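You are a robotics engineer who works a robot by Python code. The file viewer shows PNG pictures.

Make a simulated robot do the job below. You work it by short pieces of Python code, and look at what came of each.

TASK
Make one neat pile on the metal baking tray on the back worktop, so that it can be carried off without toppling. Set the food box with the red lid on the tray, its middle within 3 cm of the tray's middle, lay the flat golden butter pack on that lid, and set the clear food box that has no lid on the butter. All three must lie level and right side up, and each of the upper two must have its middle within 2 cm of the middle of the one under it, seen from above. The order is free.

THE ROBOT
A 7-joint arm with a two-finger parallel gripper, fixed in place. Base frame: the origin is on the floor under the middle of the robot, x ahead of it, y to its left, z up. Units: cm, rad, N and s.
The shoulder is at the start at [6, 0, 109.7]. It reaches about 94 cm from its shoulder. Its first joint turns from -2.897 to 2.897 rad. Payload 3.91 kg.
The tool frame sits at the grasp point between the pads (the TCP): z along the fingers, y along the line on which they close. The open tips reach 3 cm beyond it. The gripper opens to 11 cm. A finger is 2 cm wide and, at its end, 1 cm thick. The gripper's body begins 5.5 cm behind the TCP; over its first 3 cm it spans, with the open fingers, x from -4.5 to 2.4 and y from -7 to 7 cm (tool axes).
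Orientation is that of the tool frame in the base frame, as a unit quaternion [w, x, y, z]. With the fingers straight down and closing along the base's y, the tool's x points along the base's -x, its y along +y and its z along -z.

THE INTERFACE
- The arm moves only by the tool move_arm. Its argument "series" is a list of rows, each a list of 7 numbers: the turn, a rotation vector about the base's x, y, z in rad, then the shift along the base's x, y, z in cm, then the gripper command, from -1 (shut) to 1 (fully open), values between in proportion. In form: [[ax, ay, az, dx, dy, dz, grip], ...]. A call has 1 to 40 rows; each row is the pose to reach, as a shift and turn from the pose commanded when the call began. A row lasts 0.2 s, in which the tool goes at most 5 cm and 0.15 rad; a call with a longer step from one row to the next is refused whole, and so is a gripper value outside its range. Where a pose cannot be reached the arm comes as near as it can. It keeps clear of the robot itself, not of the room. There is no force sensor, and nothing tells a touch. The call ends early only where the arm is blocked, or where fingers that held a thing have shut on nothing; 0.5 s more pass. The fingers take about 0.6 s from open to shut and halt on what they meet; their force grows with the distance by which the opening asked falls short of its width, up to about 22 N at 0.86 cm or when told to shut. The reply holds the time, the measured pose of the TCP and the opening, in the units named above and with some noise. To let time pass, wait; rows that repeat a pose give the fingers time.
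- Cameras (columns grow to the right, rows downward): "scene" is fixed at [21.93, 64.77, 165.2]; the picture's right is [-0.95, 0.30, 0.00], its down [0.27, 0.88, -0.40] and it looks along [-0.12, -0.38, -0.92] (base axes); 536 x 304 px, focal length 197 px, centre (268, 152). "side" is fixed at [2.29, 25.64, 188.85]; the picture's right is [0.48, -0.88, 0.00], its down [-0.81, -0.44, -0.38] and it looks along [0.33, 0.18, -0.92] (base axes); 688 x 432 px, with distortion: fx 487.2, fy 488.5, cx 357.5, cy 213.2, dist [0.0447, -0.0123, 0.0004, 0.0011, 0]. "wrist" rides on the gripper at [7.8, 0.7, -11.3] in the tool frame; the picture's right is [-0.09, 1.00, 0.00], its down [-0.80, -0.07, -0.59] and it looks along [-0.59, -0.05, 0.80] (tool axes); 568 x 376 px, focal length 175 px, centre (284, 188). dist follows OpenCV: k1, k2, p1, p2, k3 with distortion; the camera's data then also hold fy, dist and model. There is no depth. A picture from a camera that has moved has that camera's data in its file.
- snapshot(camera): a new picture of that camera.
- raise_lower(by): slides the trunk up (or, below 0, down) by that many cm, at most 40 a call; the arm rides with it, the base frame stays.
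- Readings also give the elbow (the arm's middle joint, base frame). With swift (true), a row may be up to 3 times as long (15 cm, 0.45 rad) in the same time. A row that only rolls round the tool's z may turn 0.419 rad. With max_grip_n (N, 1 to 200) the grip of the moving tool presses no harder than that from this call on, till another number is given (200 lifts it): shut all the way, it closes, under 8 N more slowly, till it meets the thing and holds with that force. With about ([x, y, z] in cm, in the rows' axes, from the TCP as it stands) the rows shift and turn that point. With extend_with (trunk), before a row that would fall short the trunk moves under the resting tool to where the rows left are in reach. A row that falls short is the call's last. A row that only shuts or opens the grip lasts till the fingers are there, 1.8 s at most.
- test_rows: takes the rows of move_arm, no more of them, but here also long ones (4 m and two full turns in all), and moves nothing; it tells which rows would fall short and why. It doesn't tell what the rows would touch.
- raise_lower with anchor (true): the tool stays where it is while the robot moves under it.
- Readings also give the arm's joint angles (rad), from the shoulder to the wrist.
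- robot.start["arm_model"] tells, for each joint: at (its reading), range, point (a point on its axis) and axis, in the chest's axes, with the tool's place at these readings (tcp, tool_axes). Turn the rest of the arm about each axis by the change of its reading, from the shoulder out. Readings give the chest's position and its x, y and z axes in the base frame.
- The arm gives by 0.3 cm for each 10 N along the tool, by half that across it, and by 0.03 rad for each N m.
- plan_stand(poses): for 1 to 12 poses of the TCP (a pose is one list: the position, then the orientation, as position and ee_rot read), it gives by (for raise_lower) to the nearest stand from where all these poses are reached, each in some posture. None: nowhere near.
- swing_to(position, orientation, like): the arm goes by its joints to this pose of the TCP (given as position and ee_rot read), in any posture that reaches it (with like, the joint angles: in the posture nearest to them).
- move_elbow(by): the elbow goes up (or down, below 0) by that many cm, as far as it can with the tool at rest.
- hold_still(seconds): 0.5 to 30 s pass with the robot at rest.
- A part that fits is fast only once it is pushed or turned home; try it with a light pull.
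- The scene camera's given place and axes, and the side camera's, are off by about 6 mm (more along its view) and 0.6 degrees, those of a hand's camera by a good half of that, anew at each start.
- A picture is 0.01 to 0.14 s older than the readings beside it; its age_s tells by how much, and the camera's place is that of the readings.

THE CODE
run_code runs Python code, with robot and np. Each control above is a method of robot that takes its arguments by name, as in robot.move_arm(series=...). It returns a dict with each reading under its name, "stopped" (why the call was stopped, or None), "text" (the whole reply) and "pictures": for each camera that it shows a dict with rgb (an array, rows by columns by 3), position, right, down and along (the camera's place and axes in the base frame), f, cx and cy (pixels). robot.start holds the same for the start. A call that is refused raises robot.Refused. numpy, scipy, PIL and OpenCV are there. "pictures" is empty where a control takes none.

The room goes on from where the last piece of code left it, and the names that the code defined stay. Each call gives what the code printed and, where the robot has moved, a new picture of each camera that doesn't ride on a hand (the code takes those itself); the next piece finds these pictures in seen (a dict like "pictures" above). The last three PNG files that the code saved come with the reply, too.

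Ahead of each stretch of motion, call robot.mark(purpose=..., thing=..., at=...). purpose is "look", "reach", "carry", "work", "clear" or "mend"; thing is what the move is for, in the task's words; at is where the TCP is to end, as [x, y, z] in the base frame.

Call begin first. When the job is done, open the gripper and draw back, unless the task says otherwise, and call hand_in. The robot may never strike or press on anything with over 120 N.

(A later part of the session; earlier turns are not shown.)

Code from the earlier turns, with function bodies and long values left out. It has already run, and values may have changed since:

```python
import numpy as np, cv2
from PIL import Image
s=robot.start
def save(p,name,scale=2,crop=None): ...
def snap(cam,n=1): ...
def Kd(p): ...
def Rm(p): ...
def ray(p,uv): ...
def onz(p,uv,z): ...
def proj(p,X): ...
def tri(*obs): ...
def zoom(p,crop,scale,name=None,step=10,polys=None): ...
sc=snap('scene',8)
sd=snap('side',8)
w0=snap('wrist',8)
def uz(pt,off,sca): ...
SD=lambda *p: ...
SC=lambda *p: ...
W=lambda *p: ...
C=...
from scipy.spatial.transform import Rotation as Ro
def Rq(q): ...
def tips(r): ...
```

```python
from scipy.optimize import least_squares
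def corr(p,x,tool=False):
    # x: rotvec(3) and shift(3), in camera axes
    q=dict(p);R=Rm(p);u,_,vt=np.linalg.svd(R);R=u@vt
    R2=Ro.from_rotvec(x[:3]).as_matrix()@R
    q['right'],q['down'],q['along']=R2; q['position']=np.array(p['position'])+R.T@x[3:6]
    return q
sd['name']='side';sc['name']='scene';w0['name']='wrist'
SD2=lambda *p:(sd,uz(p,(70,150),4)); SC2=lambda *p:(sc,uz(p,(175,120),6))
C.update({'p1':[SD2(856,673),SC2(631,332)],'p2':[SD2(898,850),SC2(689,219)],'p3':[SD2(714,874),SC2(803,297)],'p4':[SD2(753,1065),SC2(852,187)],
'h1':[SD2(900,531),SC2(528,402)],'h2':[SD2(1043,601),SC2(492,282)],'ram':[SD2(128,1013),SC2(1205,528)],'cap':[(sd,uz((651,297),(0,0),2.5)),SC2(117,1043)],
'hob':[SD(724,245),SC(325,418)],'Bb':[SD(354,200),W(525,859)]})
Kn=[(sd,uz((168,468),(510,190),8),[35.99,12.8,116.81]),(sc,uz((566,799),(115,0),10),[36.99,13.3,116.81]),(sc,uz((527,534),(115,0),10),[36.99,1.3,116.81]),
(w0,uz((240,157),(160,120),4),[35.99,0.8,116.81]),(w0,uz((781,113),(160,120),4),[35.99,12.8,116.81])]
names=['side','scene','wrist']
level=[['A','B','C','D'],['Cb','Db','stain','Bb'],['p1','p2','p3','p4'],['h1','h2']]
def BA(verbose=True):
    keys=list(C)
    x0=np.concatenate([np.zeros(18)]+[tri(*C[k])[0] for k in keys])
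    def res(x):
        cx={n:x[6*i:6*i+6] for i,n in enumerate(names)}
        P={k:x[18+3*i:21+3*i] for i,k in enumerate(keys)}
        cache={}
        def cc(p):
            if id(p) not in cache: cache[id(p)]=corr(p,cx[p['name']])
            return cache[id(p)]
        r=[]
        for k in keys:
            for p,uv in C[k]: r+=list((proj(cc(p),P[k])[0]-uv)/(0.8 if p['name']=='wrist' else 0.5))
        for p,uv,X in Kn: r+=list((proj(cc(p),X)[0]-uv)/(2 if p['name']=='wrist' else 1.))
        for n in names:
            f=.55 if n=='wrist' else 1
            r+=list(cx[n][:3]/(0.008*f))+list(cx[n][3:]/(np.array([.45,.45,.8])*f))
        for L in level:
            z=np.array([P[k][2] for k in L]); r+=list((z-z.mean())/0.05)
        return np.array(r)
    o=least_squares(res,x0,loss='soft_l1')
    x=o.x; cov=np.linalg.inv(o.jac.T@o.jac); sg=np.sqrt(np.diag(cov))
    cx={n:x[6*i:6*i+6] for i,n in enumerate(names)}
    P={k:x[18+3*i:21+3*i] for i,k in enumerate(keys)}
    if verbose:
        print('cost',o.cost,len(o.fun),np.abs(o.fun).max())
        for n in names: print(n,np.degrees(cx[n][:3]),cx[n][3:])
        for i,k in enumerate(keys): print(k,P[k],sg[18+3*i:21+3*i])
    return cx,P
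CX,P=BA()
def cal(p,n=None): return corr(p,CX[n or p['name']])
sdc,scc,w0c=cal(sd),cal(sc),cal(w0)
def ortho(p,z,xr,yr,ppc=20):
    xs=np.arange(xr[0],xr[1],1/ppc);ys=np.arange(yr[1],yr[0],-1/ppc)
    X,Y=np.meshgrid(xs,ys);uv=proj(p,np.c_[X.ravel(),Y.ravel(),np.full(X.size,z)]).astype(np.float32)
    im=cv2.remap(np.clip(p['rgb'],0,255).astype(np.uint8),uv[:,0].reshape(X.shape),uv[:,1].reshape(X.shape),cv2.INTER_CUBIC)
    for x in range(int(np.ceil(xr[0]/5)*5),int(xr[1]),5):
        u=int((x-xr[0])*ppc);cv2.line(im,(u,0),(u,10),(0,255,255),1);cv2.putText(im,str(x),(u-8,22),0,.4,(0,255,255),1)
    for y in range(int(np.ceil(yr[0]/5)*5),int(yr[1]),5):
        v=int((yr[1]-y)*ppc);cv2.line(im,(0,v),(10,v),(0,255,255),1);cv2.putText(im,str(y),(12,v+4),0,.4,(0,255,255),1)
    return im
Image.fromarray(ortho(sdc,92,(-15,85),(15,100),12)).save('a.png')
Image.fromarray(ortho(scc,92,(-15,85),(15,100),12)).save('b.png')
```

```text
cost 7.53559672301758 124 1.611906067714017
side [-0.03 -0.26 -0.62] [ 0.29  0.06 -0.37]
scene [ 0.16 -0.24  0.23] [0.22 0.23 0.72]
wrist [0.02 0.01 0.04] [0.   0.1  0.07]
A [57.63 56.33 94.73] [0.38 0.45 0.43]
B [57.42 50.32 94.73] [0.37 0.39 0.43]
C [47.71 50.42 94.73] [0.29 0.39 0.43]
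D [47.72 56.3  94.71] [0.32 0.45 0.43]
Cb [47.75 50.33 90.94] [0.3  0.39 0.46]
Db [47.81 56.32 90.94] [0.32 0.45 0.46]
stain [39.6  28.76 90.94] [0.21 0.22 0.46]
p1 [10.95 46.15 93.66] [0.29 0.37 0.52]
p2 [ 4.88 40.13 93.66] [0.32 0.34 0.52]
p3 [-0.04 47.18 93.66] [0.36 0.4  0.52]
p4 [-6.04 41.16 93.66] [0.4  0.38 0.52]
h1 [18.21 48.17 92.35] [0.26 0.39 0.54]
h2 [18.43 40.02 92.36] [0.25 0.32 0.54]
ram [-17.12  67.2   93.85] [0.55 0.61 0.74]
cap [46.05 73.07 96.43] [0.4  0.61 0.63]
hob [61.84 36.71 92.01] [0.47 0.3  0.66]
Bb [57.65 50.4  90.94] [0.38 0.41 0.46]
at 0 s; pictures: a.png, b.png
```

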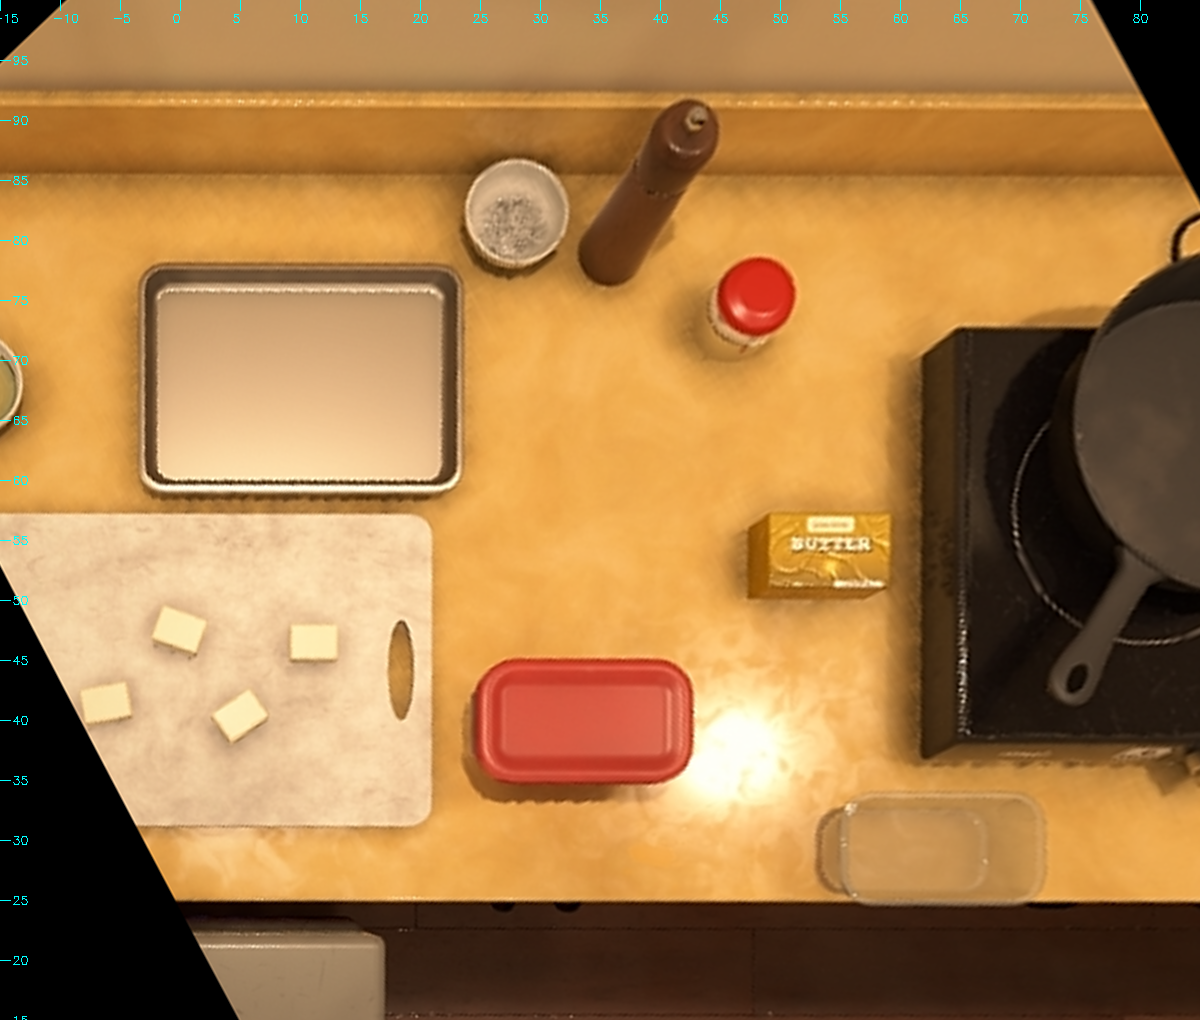

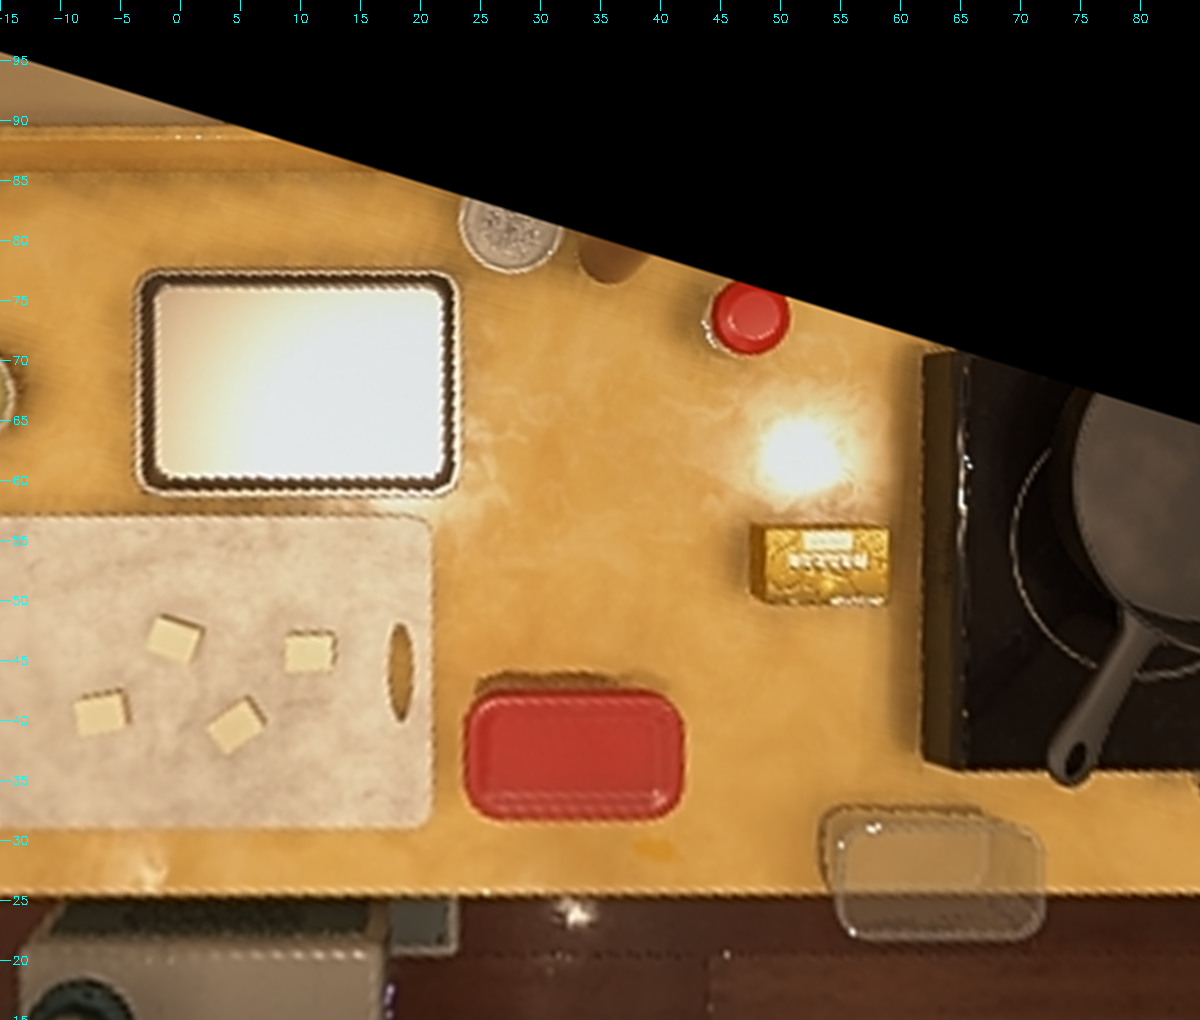

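```python
def rr(cx,cy,z,L,Wd,r,yaw=0,n=10):
    pts=[]
    for i,(sx,sy) in enumerate([(1,1),(-1,1),(-1,-1),(1,-1)]):
        for a in np.linspace(i*np.pi/2,(i+1)*np.pi/2,n):
            pts.append([sx*(L/2-r)+r*np.cos(a),sy*(Wd/2-r)+r*np.sin(a)])
    pts=np.array(pts)@np.array([[np.cos(yaw),np.sin(yaw)],[-np.sin(yaw),np.cos(yaw)]])
    return np.c_[pts+[cx,cy],np.full(len(pts),z)]
def redcont(p,seed,up=4,thr=0.5):
    im=cv2.resize(p['rgb'].astype(np.float32),None,fx=up,fy=up,interpolation=cv2.INTER_CUBIC)
    m=((im[...,1]/(im[...,0]+1)<thr)&(im[...,0]>70)).astype(np.uint8)
    m=cv2.morphologyEx(m,cv2.MORPH_OPEN,np.ones((5,5),np.uint8))
    cs,_=cv2.findContours(m,cv2.RETR_EXTERNAL,cv2.CHAIN_APPROX_NONE)
    c=max(cs,key=lambda c:cv2.pointPolygonTest(c,(float(seed[0]*up),float(seed[1]*up)),True))[:,0].astype(float)
    c=(c+.5)/up-.5; h,w=p['rgb'].shape[:2]
    return c[(c[:,0]>1)&(c[:,1]>1)&(c[:,0]<w-2)&(c[:,1]<h-2)][::6]
from scipy.spatial import ConvexHull
def hulld(uv,pts):
    e=ConvexHull(uv).equations; return (pts@e[:,:2].T+e[:,2]).max(1)
def lidm(x): return np.r_[rr(x[0],x[1],x[2],x[3]-.5,x[4]-.5,x[5]-.25,x[6]),rr(x[0],x[1],x[2]-.3,x[3],x[4],x[5],x[6]),rr(x[0],x[1],x[2]-x[7],x[3],x[4],x[5],x[6])]
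wl=np.array([uz(q,(350,0),5) for q in [(640,10),(590,120),(540,240),(490,360),(445,470),(435,525),(450,562),(500,582),(580,579),(650,568),(710,540),(755,490),(830,360),(900,240),(970,120),(1030,20)]])
obs=[(sdc,redcont(sd,(366,238))),(scc,redcont(sc,(218,171))),(w0c,wl)]
o=least_squares(lambda x:np.concatenate([hulld(proj(p,lidm(x)),c) for p,c in obs]),[32,39,97.8,16.8,9.7,2.5,0,1.],loss='soft_l1',f_scale=.4)
LID=o.x;print('lid',LID,np.degrees(LID[6]),np.std(o.fun))
pl=[(rr(LID[0],LID[1],LID[2]-.3,*LID[3:7]),(0,255,0)),(rr(LID[0],LID[1],LID[2]-LID[7],*LID[3:7]),(0,255,0)),(rr(LID[0],LID[1],91,14.6,7.6,2),(0,0,255)),
(rr(60.4,29.05,97,16.3,9,2.3),(0,255,0)),(rr(60.4,29.05,91,14.6,7.6,2),(0,0,255)),(rr(9.85,68,93.3,26.7,18.9,2),(0,255,0))]
zoom(sdc,(315,100,515,295),6,'a.png',polys=pl)
zoom(scc,(100,140,360,290),5,'b.png',polys=pl)
zoom(w0c,(350,0,568,230),5,'c.png',polys=pl);
Q=[0,0,1,0]
print(robot.plan_stand(poses=[[32,39,97]+Q,[9.9,68,97]+Q,[9.9,68,120]+Q,[52.6,53.4,94.3]+Q,[52.6,53.4,105]+Q,[60.4,29,96]+Q]))
for uv in [(0,55),(60,0)]:
    o_,v=ray(sdc,uv);print(o_+v*(84-o_[1])/v[1])
```

```text
lid [31.97 39.09 97.65 16.94  9.84  3.16  0.01  1.44] 0.3232407167367545 0.3092502800598747
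{'stopped': None, 'text': 'by: None', 'by': None, 'pictures': {}}
[ 18.28  84.   139.58]
[ 28.94  84.   139.18]
at 0 s; pictures: scene, side, a.png, b.png, c.png
```

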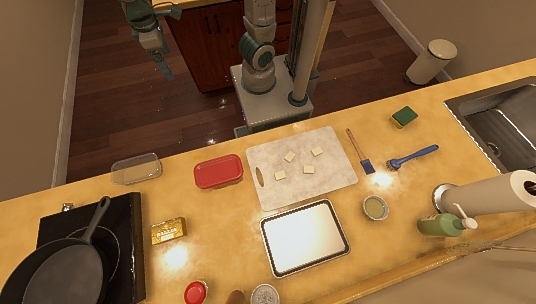

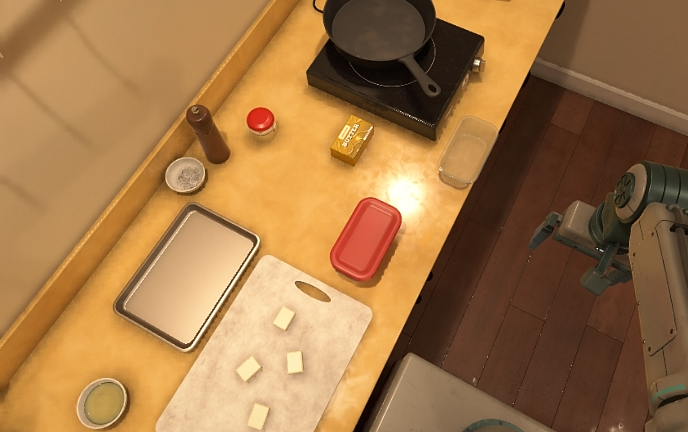

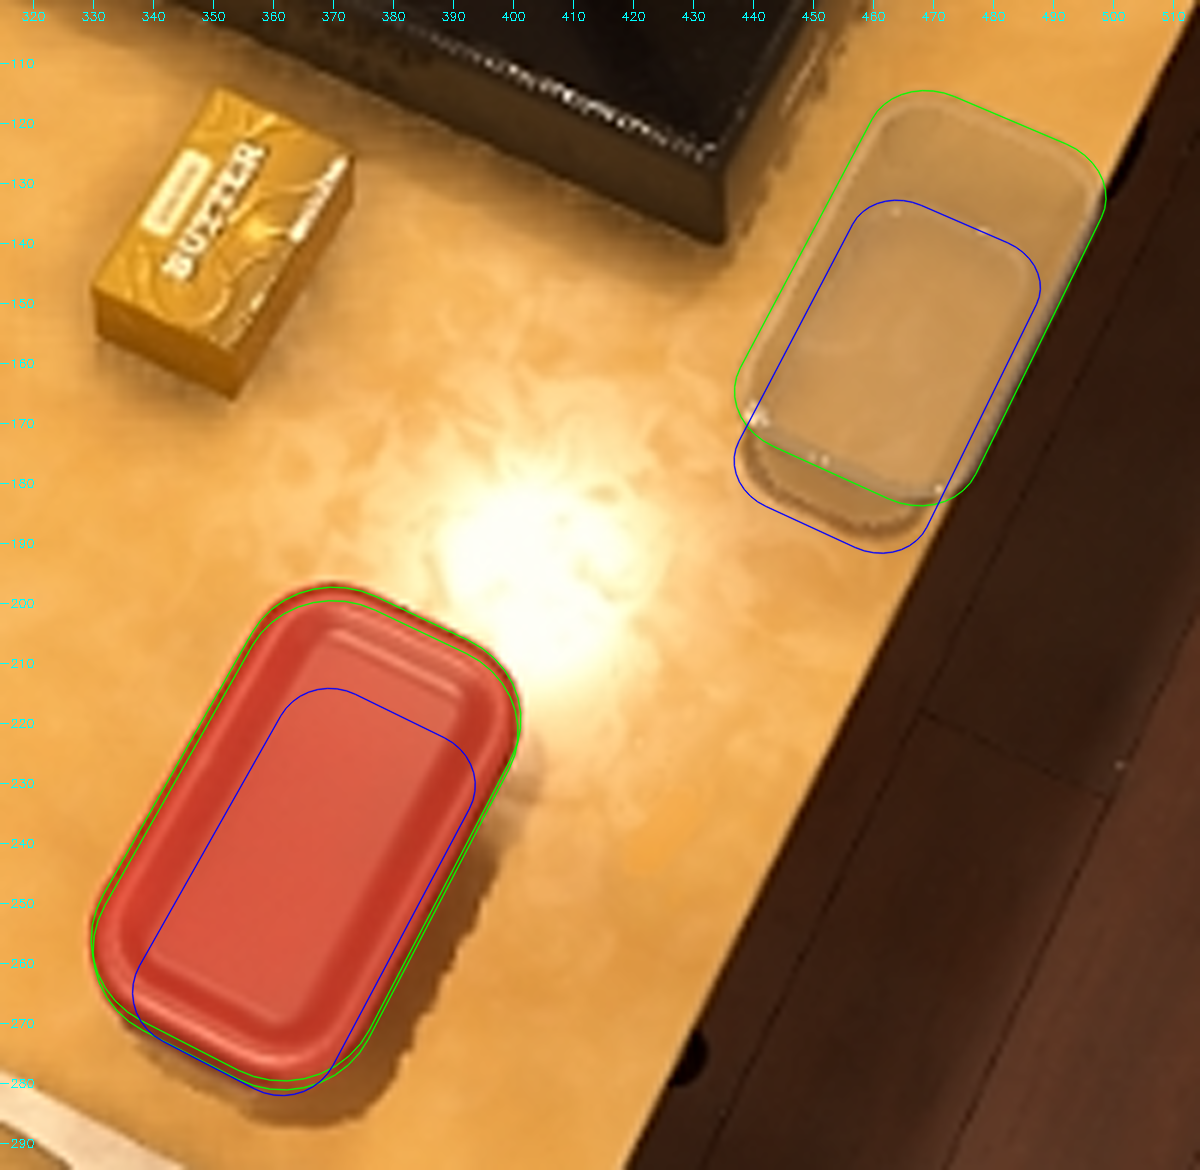

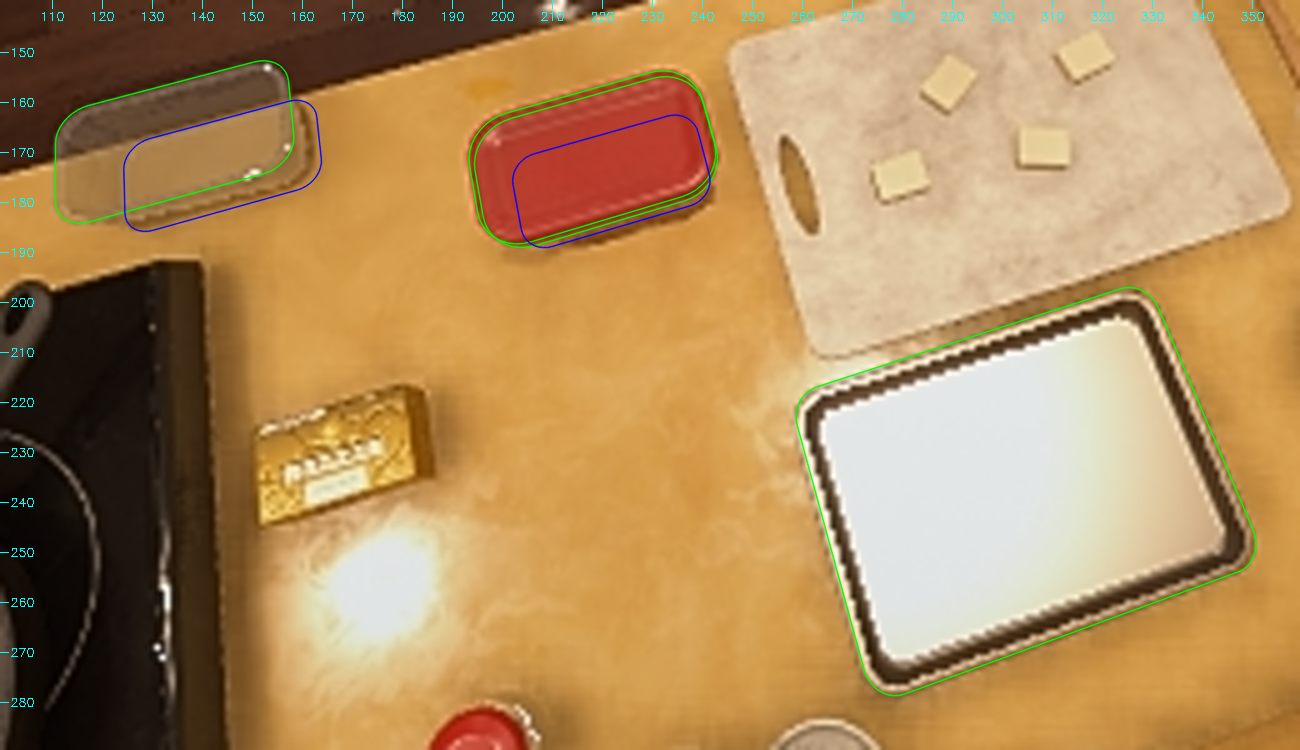

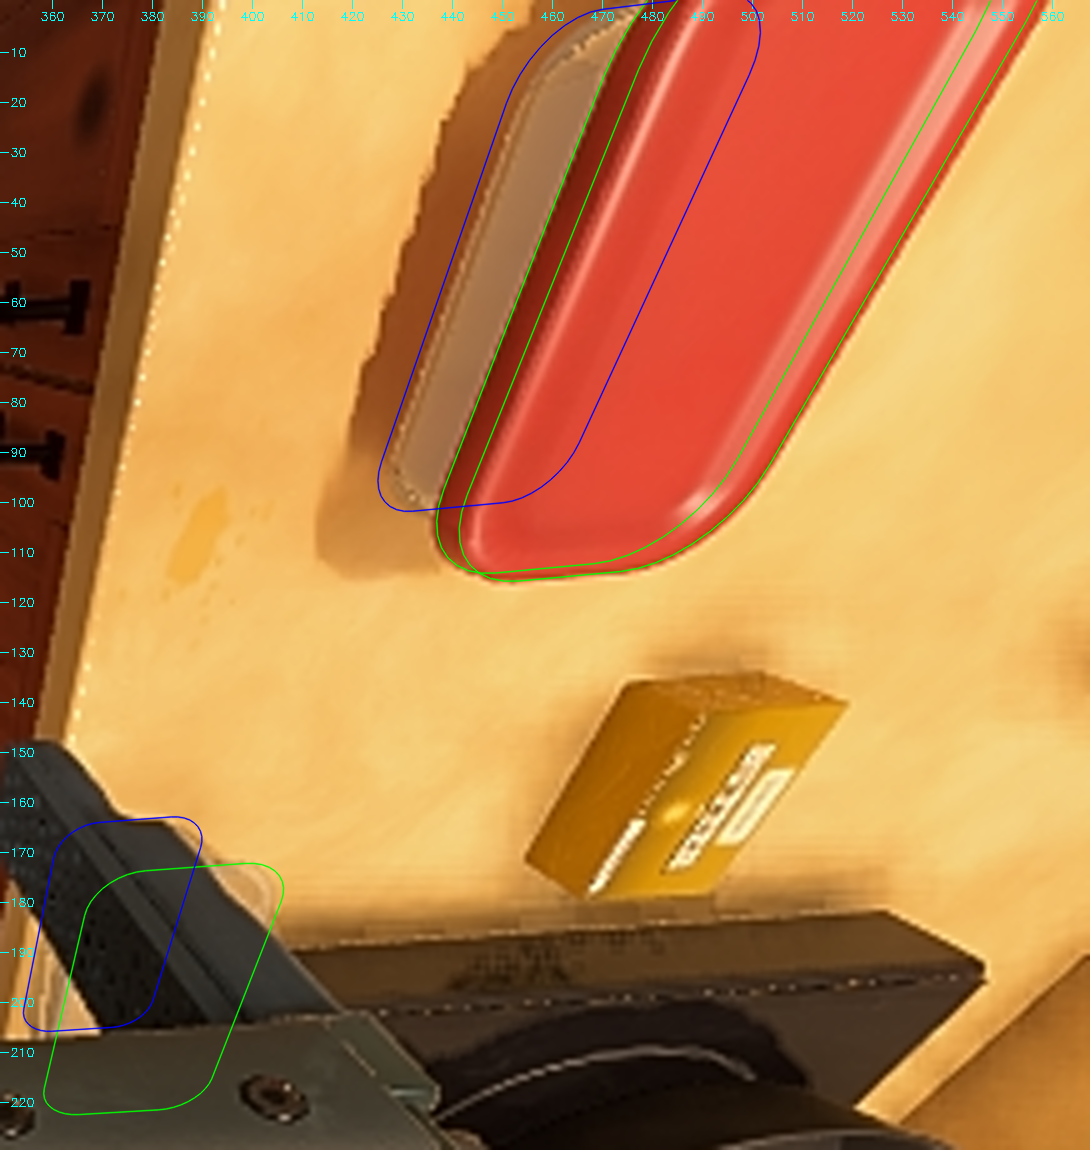

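```python
for p_ in [[32,39,97],[9.9,68,97],[9.9,68,105],[9.9,68,110],[9.9,68,115],[9.9,68,120],[52.6,53.4,94.3],[52.6,53.4,100],[52.6,53.4,105],[60.4,29,96]]:
    print(p_,robot.plan_stand(poses=[p_+Q])['by'], robot.test_rows(series=[[0,0,0,*(np.array(p_)-s['position']),1]])['text'])
```

```text
[32, 39, 97] 0.0 every row is in reach
[9.9, 68, 97] 0.0 every row is in reach
[9.9, 68, 105] None every row is in reach
[9.9, 68, 110] None every row is in reach
[9.9, 68, 115] None every row is in reach
[9.9, 68, 120] None would fall short: row 1 (row 1: the arm is stretched; short by 1.3 cm and 0.0 rad; the last pose is in reach with the trunk moved by 5.0 cm; with extend_with the robot looks for a place from which the rows are in reach)
[52.6, 53.4, 94.3] None every row is in reach
[52.6, 53.4, 100] None every row is in reach
[52.6, 53.4, 105] None every row is in reach
[60.4, 29, 96] 0.0 every row is in reach
at 0 s; pictures: scene, side
```

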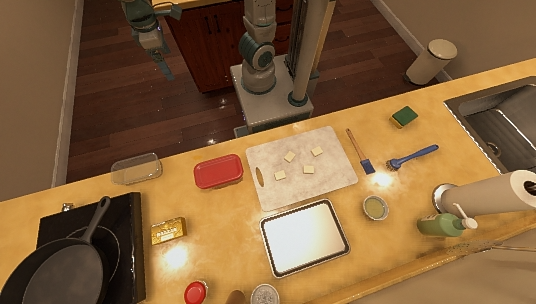

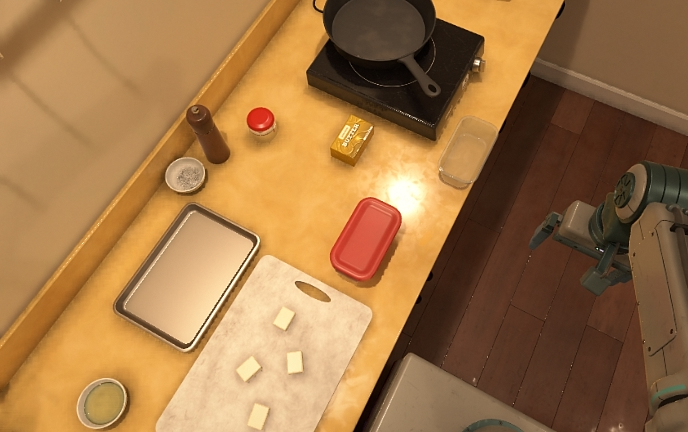

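```python
from scipy.special import comb
cmd=np.array([37.0,6.72,119.72]); grip=1.0
def bez(ctrl,n=400):
    c=np.array(ctrl,float);k=len(c)-1;t=np.linspace(0,1,n)[:,None]
    return sum(comb(k,i)*t**i*(1-t)**(k-i)*c[i] for i in range(k+1))
def rounded(pts,rad):
    pts=[np.array(p,float) for p in pts];out=[pts[0][None]]
    for i in range(1,len(pts)-1):
        a,b,c=pts[i-1:i+2];ri,ro=rad[i-1]
        out.append(bez([b+(a-b)/np.linalg.norm(a-b)*ri,b,b+(c-b)/np.linalg.norm(c-b)*ro],60))
    out.append(pts[-1][None]);return np.vstack(out)
def timed(path,vmax=4.2,ramp=4):
    d=np.r_[0,np.cumsum(np.linalg.norm(np.diff(path,axis=0),axis=1))];L=d[-1]
    for n in range(2,41):
        t=(np.arange(n)+.5);v=np.sin(np.pi/2*np.minimum(1,np.minimum(t,n-t)/ramp))**1.3
        if v.sum()*vmax>=L: break
    sv=np.cumsum(v)/v.sum()*L
    return np.c_[[np.interp(sv,d,path[:,i]) for i in range(3)]].T
def rows(pts,g=None):
    g=np.full(len(pts),grip) if g is None else np.broadcast_to(g,len(pts))
    return [[0,0,0,*map(float,p-cmd),float(gg)] for p,gg in zip(pts,g)]
def run(pts,g=None,**kw):
    global cmd,grip,last
    R_=rows(np.array(pts,float),g); last=robot.move_arm(series=R_,**kw)
    cmd=np.array(pts[-1],float);grip=R_[-1][-1]
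    print('cmd',cmd,len(R_),'rows; stopped:',last['stopped']);print(last['text']);return last
def wsnap(n=6):
    p=snap('wrist',n);p['name']='wrist';return p
tgt=np.array([31.97,39.1,103.0])
pts=timed(bez([cmd,[33,35,116],[31.97,39.1,111],tgt]))
print(robot.test_rows(series=rows(pts))['text'])
robot.mark(purpose='reach',thing='food box with the red lid',at=[31.97,39.1,96.5])
r1=run(pts)
w1=wsnap(); w1c=cal(w1); print(w1['position'])
sd1=snap('side',4);sd1['name']='side';sc1=snap('scene',4);sc1['name']='scene'
zoom(w1c,(120,0,568,260),3,'a.png',step=20,polys=pl+tips(r1))
zoom(cal(sc1),(150,90,280,220),7,'b.png',polys=pl[:2]+tips(r1))
zoom(cal(sd1),(300,150,460,300),6,'c.png',polys=pl[:2]+tips(r1));
```

```text
every row is in reach
cmd [ 31.97  39.1  103.  ] 13 rows; stopped: None
clock: 3.0
position: [31.88, 39.16, 102.76]
ee_rot: [0.0, 0.0, 1.0, 0.001]
finger_gap: 11.02
joint angles: [-0.726, 0.408, 0.323, 1.892, -0.166, 0.867, 1.131]
elbow: [18.88, 12.79, 143.0]
joints allow a turn about the tool's z of: [2.967, -4.887]
trunk travel left (down, up): [-54.2, 6.8]
chest position: [0.04, 0.08, 109.62]
chest axes: [[1.0, 0.0, 0.0], [0.0, 1.0, -0.0002], [0.0, 0.0002, 1.0]]
[ 24.    39.86 114.15]
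at 3 s; pictures: scene, side, a.png, b.png, c.png
```

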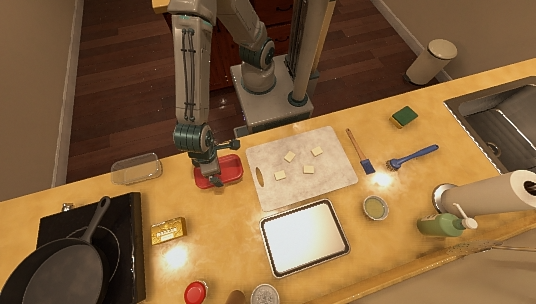

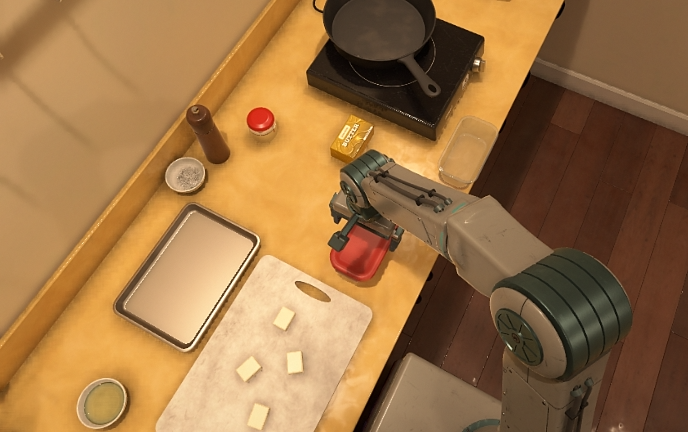

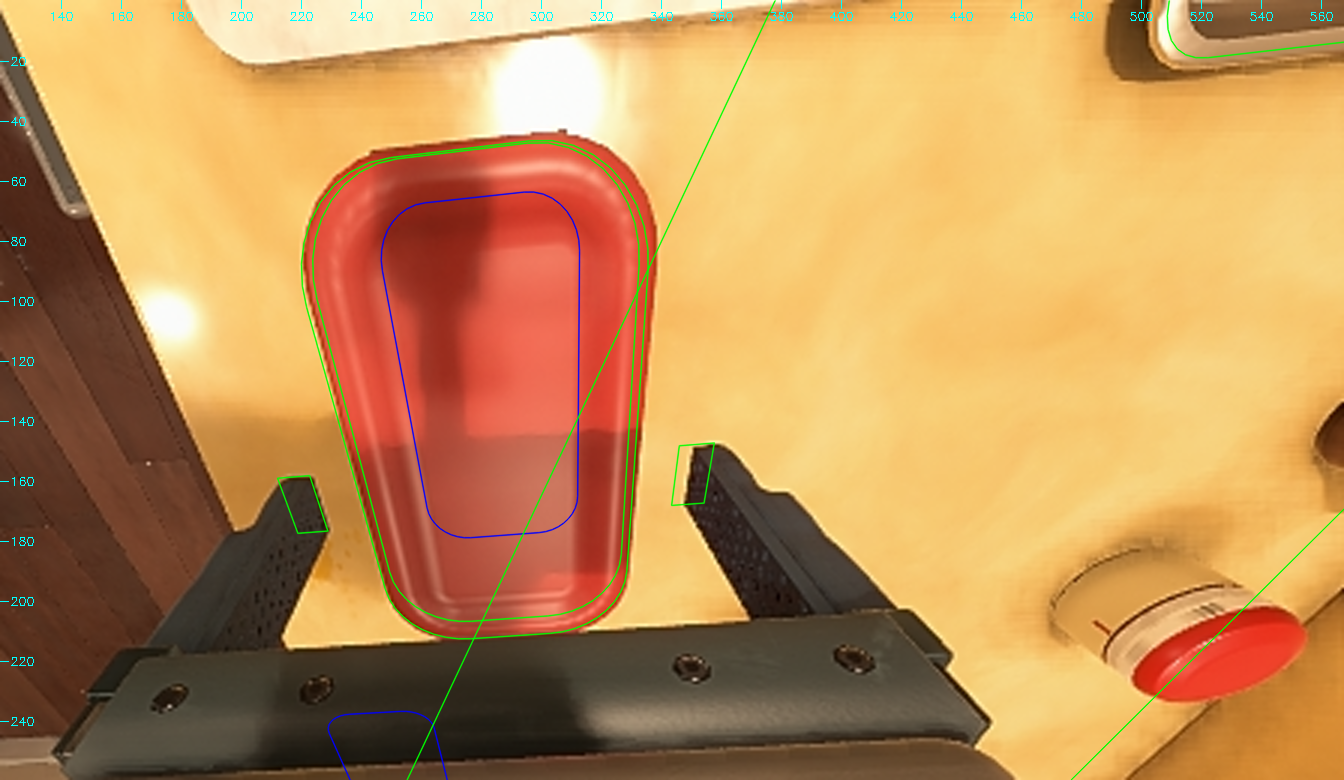

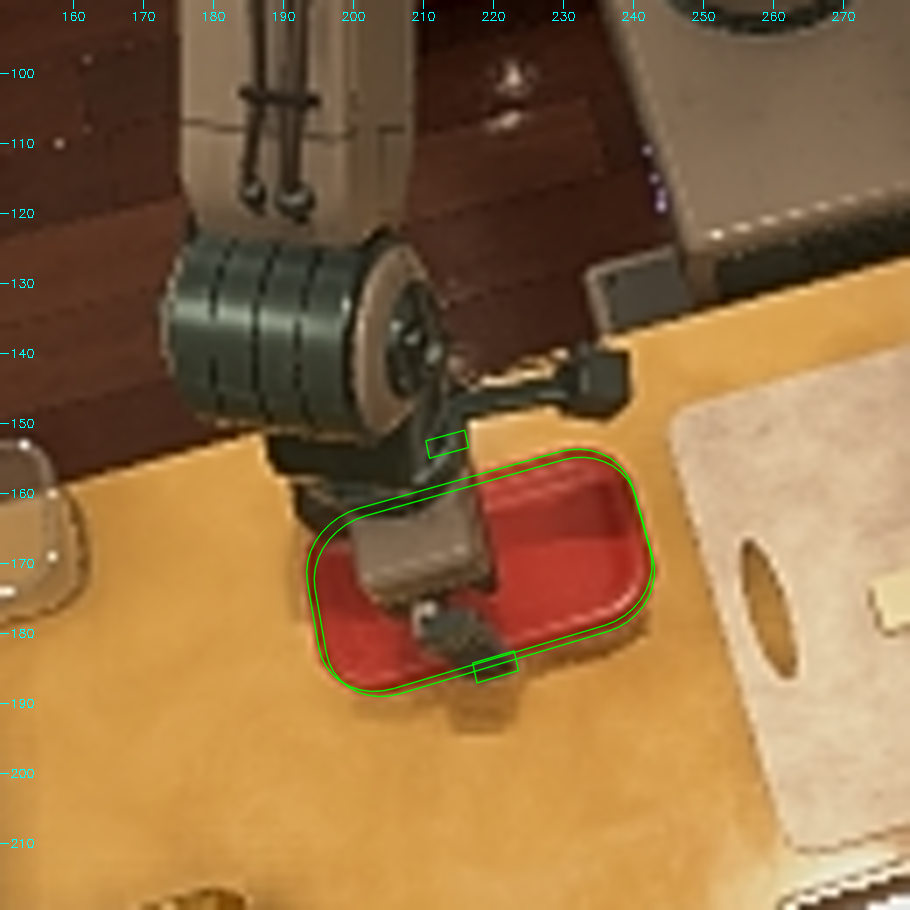

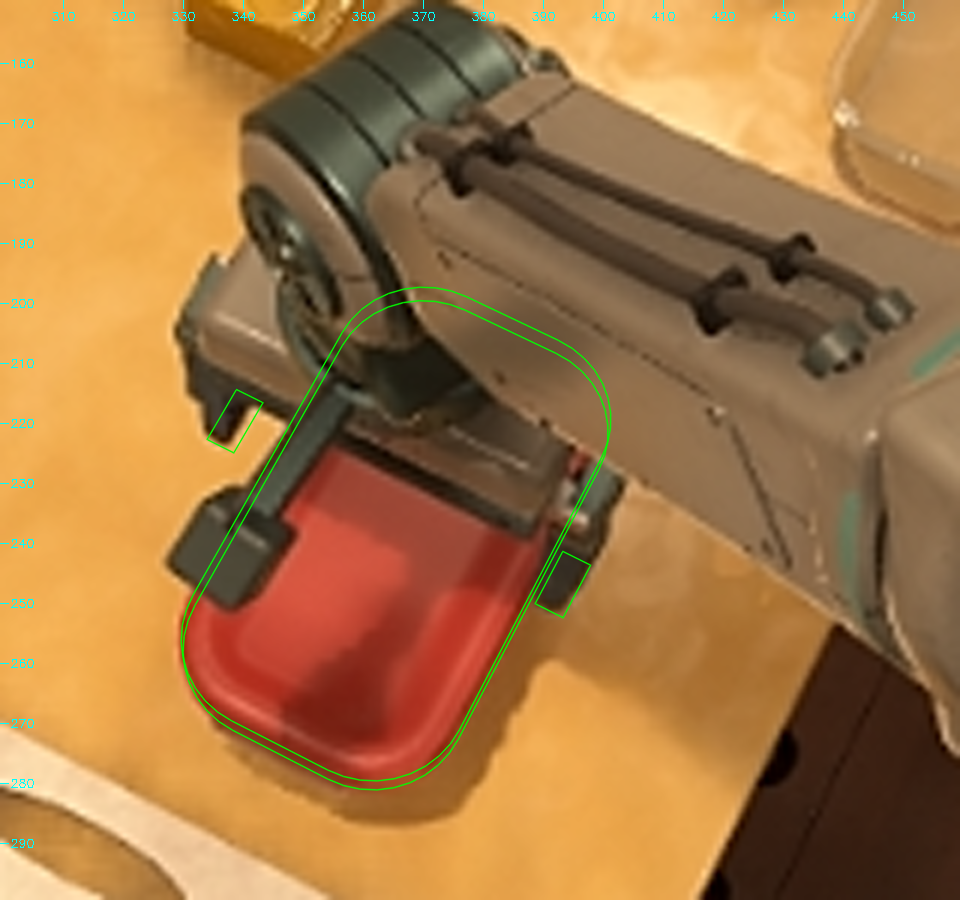

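```python
def snap(cam,n=1):
    ps=[robot.snapshot(camera=cam)['pictures'][cam] for _ in range(n)]
    p=dict(ps[0]); p['rgb']=np.mean([q['rgb'].astype(float) for q in ps],0)
    for k in ('position','right','down','along'): p[k]=np.mean([q[k] for q in ps],0)
    p['name']=cam; p['sd']=np.std([q['position'] for q in ps],0)
    return p
w1=snap('wrist',10);print(w1['position'],w1['sd'],w1['right'])
w0['position']=np.array([37.0-7.8,6.72+.7,119.72+11.3])
Kn=Kn[:3]+[(w0,uz((240,157),(160,120),4),[36.0,0.72,116.72]),(w0,uz((781,113),(160,120),4),[36.0,12.72,116.72]),
 (sd1,uz((217,440),(300,150),6),[30.93,45.13,99.9]),(sd1,uz((547,606),(300,150),6),[30.93,33.13,99.9])]
CX,P=BA()
sdc,scc,w0c,w1c=cal(sd),cal(sc),cal(w0),cal(w1)
c1=redcont(w1,(280,110)); c1=c1[(c1[:,1]<135)|((c1[:,0]>290)&(c1[:,1]<205))]
obs=[(sdc,redcont(sd,(366,238))),(scc,redcont(sc,(218,171))),(w0c,wl),(w1c,c1)]
o=least_squares(lambda x:np.concatenate([hulld(proj(p,lidm(x)),c) for p,c in obs]),LID,loss='soft_l1',f_scale=.4)
LID=o.x;print('lid',LID,np.degrees(LID[6]),np.std(o.fun))
o=least_squares(lambda x:hulld(proj(w1c,lidm(np.r_[x[:3],LID[3:6],x[3],LID[7]])),c1),[32,39,97.7,0],loss='soft_l1',f_scale=.4);print(o.x,np.degrees(o.x[3]),np.std(o.fun))
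```

```text
[ 24.    39.86 114.15] [0. 0. 0.] [ 0.09  1.   -0.  ]
cost 7.916170631143593 128 1.615402569549417
side [ 0.01 -0.32 -0.57] [ 0.29  0.08 -0.15]
scene [ 0.11 -0.2   0.25] [0.19 0.2  0.95]
wrist [-0.01  0.04  0.07] [-0.19  0.01  0.05]
A [57.57 56.17 94.69] [0.32 0.27 0.39]
B [57.37 50.18 94.69] [0.31 0.24 0.39]
C [47.67 50.27 94.69] [0.25 0.23 0.39]
D [47.68 56.14 94.67] [0.27 0.28 0.39]
Cb [47.72 50.18 90.92] [0.25 0.23 0.41]
Db [47.77 56.15 90.92] [0.27 0.27 0.41]
stain [39.6  28.66 90.92] [0.19 0.14 0.41]
p1 [11.   45.99 93.63] [0.19 0.23 0.51]
p2 [ 4.94 39.98 93.63] [0.2  0.21 0.51]
p3 [ 0.03 47.01 93.63] [0.23 0.25 0.51]
p4 [-5.95 41.01 93.63] [0.25 0.24 0.51]
h1 [18.24 48.01 92.33] [0.18 0.23 0.51]
h2 [18.47 39.88 92.34] [0.18 0.19 0.51]
ram [-17.02  66.98  93.8 ] [0.38 0.42 0.73]
cap [46.01 72.88 96.34] [0.35 0.4  0.62]
hob [61.79 36.6  92.  ] [0.42 0.2  0.62]
Bb [57.59 50.25 90.92] [0.32 0.26 0.41]
lid [31.84 38.99 97.58 17.16  9.9   3.05 -0.01  0.95] -0.55103704004155 0.4774916743003214
[31.84 38.99 97.59 -0.01] -0.6495953473630619 0.17070188778205256
at 3 s; pictures: none, as the robot has not moved
```

```python
G1=np.array([31.9,39.02,96.6])
robot.mark(purpose='reach',thing='food box with the red lid',at=G1.tolist())
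pts=timed(bez([cmd,[*G1[:2],102],[*G1[:2],100],G1]),vmax=2.0,ramp=2)
r=run(np.r_[pts,[G1]],g=[1]*len(pts)+[-1],max_grip_n=16)
w2=snap('wrist',4)
zoom(cal(w2),(100,0,468,260),3,'a.png',step=20);
```

```text
cmd [31.9  39.02 96.6 ] 6 rows; stopped: None
clock: 5.5
position: [31.87, 39.18, 96.6]
ee_rot: [0.0, 0.0, 1.0, 0.0]
finger_gap: 9.71
joint angles: [-0.756, 0.511, 0.286, 1.941, -0.213, 0.719, 1.169]
elbow: [20.95, 15.49, 141.23]
joints allow a turn about the tool's z of: [2.967, -4.887]
trunk travel left (down, up): [-54.2, 6.8]
chest position: [0.04, 0.07, 109.62]
chest axes: [[1.0, 0.0, 0.0], [0.0, 1.0, -0.0002], [0.0, 0.0002, 1.0]]
at 6 s; pictures: scene, side, a.png
```

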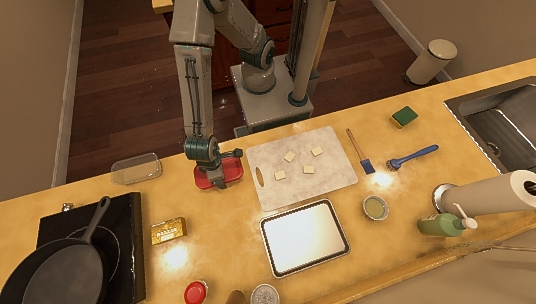

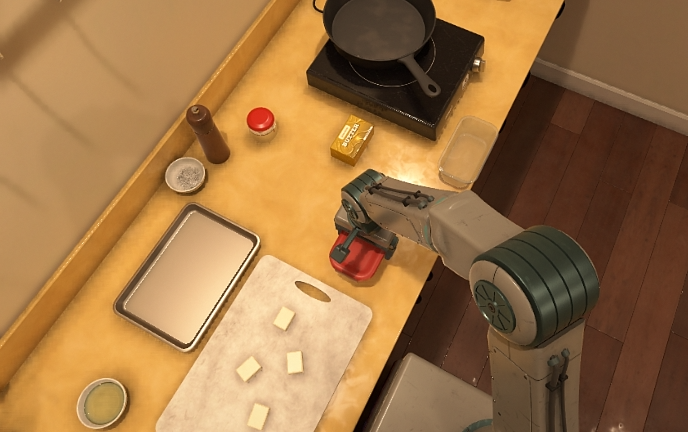

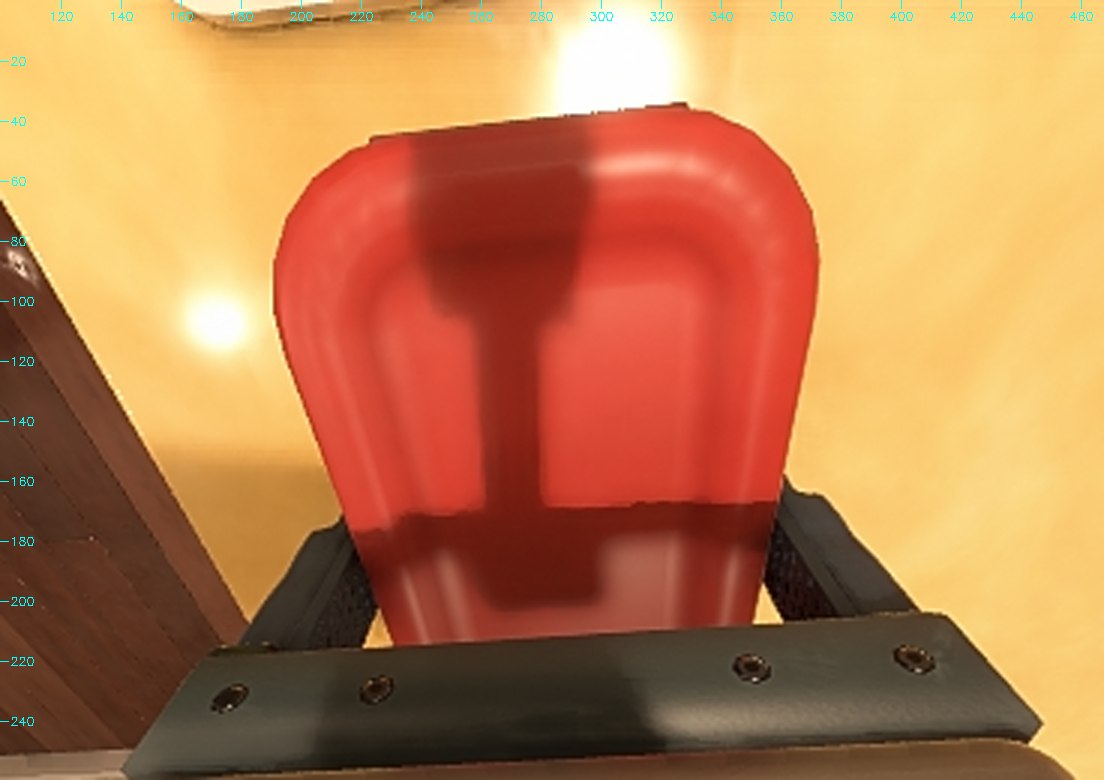

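```python
tr_sd=np.array([uz(q,(70,150),4) for q in [(490,207),(560,238),(640,280),(720,322),(761,365),(700,470),(620,603),(540,735),(497,795),(462,810),(400,781),(300,722),(210,670),(172,627),(220,545),(300,437),(380,330),(445,243)]])
tr_sc=np.array([uz(q,(175,120),6) for q in [(600,561),(700,528),(800,496),(900,468),(940,495),(980,580),(1020,675),(1055,765),(1035,806),(900,857),(750,910),(625,952),(588,920),(555,810),(525,700),(504,620),(522,587)]])
o=least_squares(lambda x:np.concatenate([hulld(proj(p,rr(*x)),c) for p,c in [(sdc,tr_sd),(scc,tr_sc)]]),[9.9,68,93,26.6,18.8,2,0],loss='soft_l1',f_scale=.4);TR=o.x;print('tray',TR,np.degrees(TR[6]),np.std(o.fun))
T=np.array([TR[0],TR[1],96.8])
robot.mark(purpose='carry',thing='food box with the red lid',at=T.tolist())
pts=timed(rounded([cmd,[*cmd[:2],104],[*T[:2],104],[*T[:2],98.8]],[(5,8),(9,4.2)]),vmax=3.6,ramp=5)
r=run(pts)
w3=snap('wrist',6);sd3=snap('side',4);sc3=snap('scene',4)
zoom(cal(w3),(0,0,568,300),2.5,'a.png',step=20,polys=[(rr(*TR),(0,255,0))])
zoom(cal(sc3),(240,170,370,295),7,'b.png',polys=[(rr(*TR),(0,255,0))])
zoom(cal(sd3),(80,180,290,370),5,'c.png',polys=[(rr(*TR),(0,255,0))]);
```

```text
tray [ 9.96 67.76 93.03 26.64 18.98  2.11  0.  ] 0.06582277314954076 0.4166802947518777
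cmd [ 9.96 67.76 98.8 ] 17 rows; stopped: None
clock: 9.4
position: [9.95, 67.73, 98.62]
ee_rot: [0.0, 0.0, 1.0, 0.0]
finger_gap: 9.71
joint angles: [-1.384, 0.997, 0.293, 0.942, -0.26, 1.236, 1.635]
elbow: [11.15, 33.47, 127.42]
joints allow a turn about the tool's z of: [1.571, -4.887]
trunk travel left (down, up): [-54.2, 6.8]
chest position: [0.04, 0.09, 109.62]
chest axes: [[1.0, 0.0, 0.0], [0.0, 1.0, -0.0003], [0.0, 0.0003, 1.0]]
at 9 s; pictures: scene, side, a.png, b.png, c.png
```

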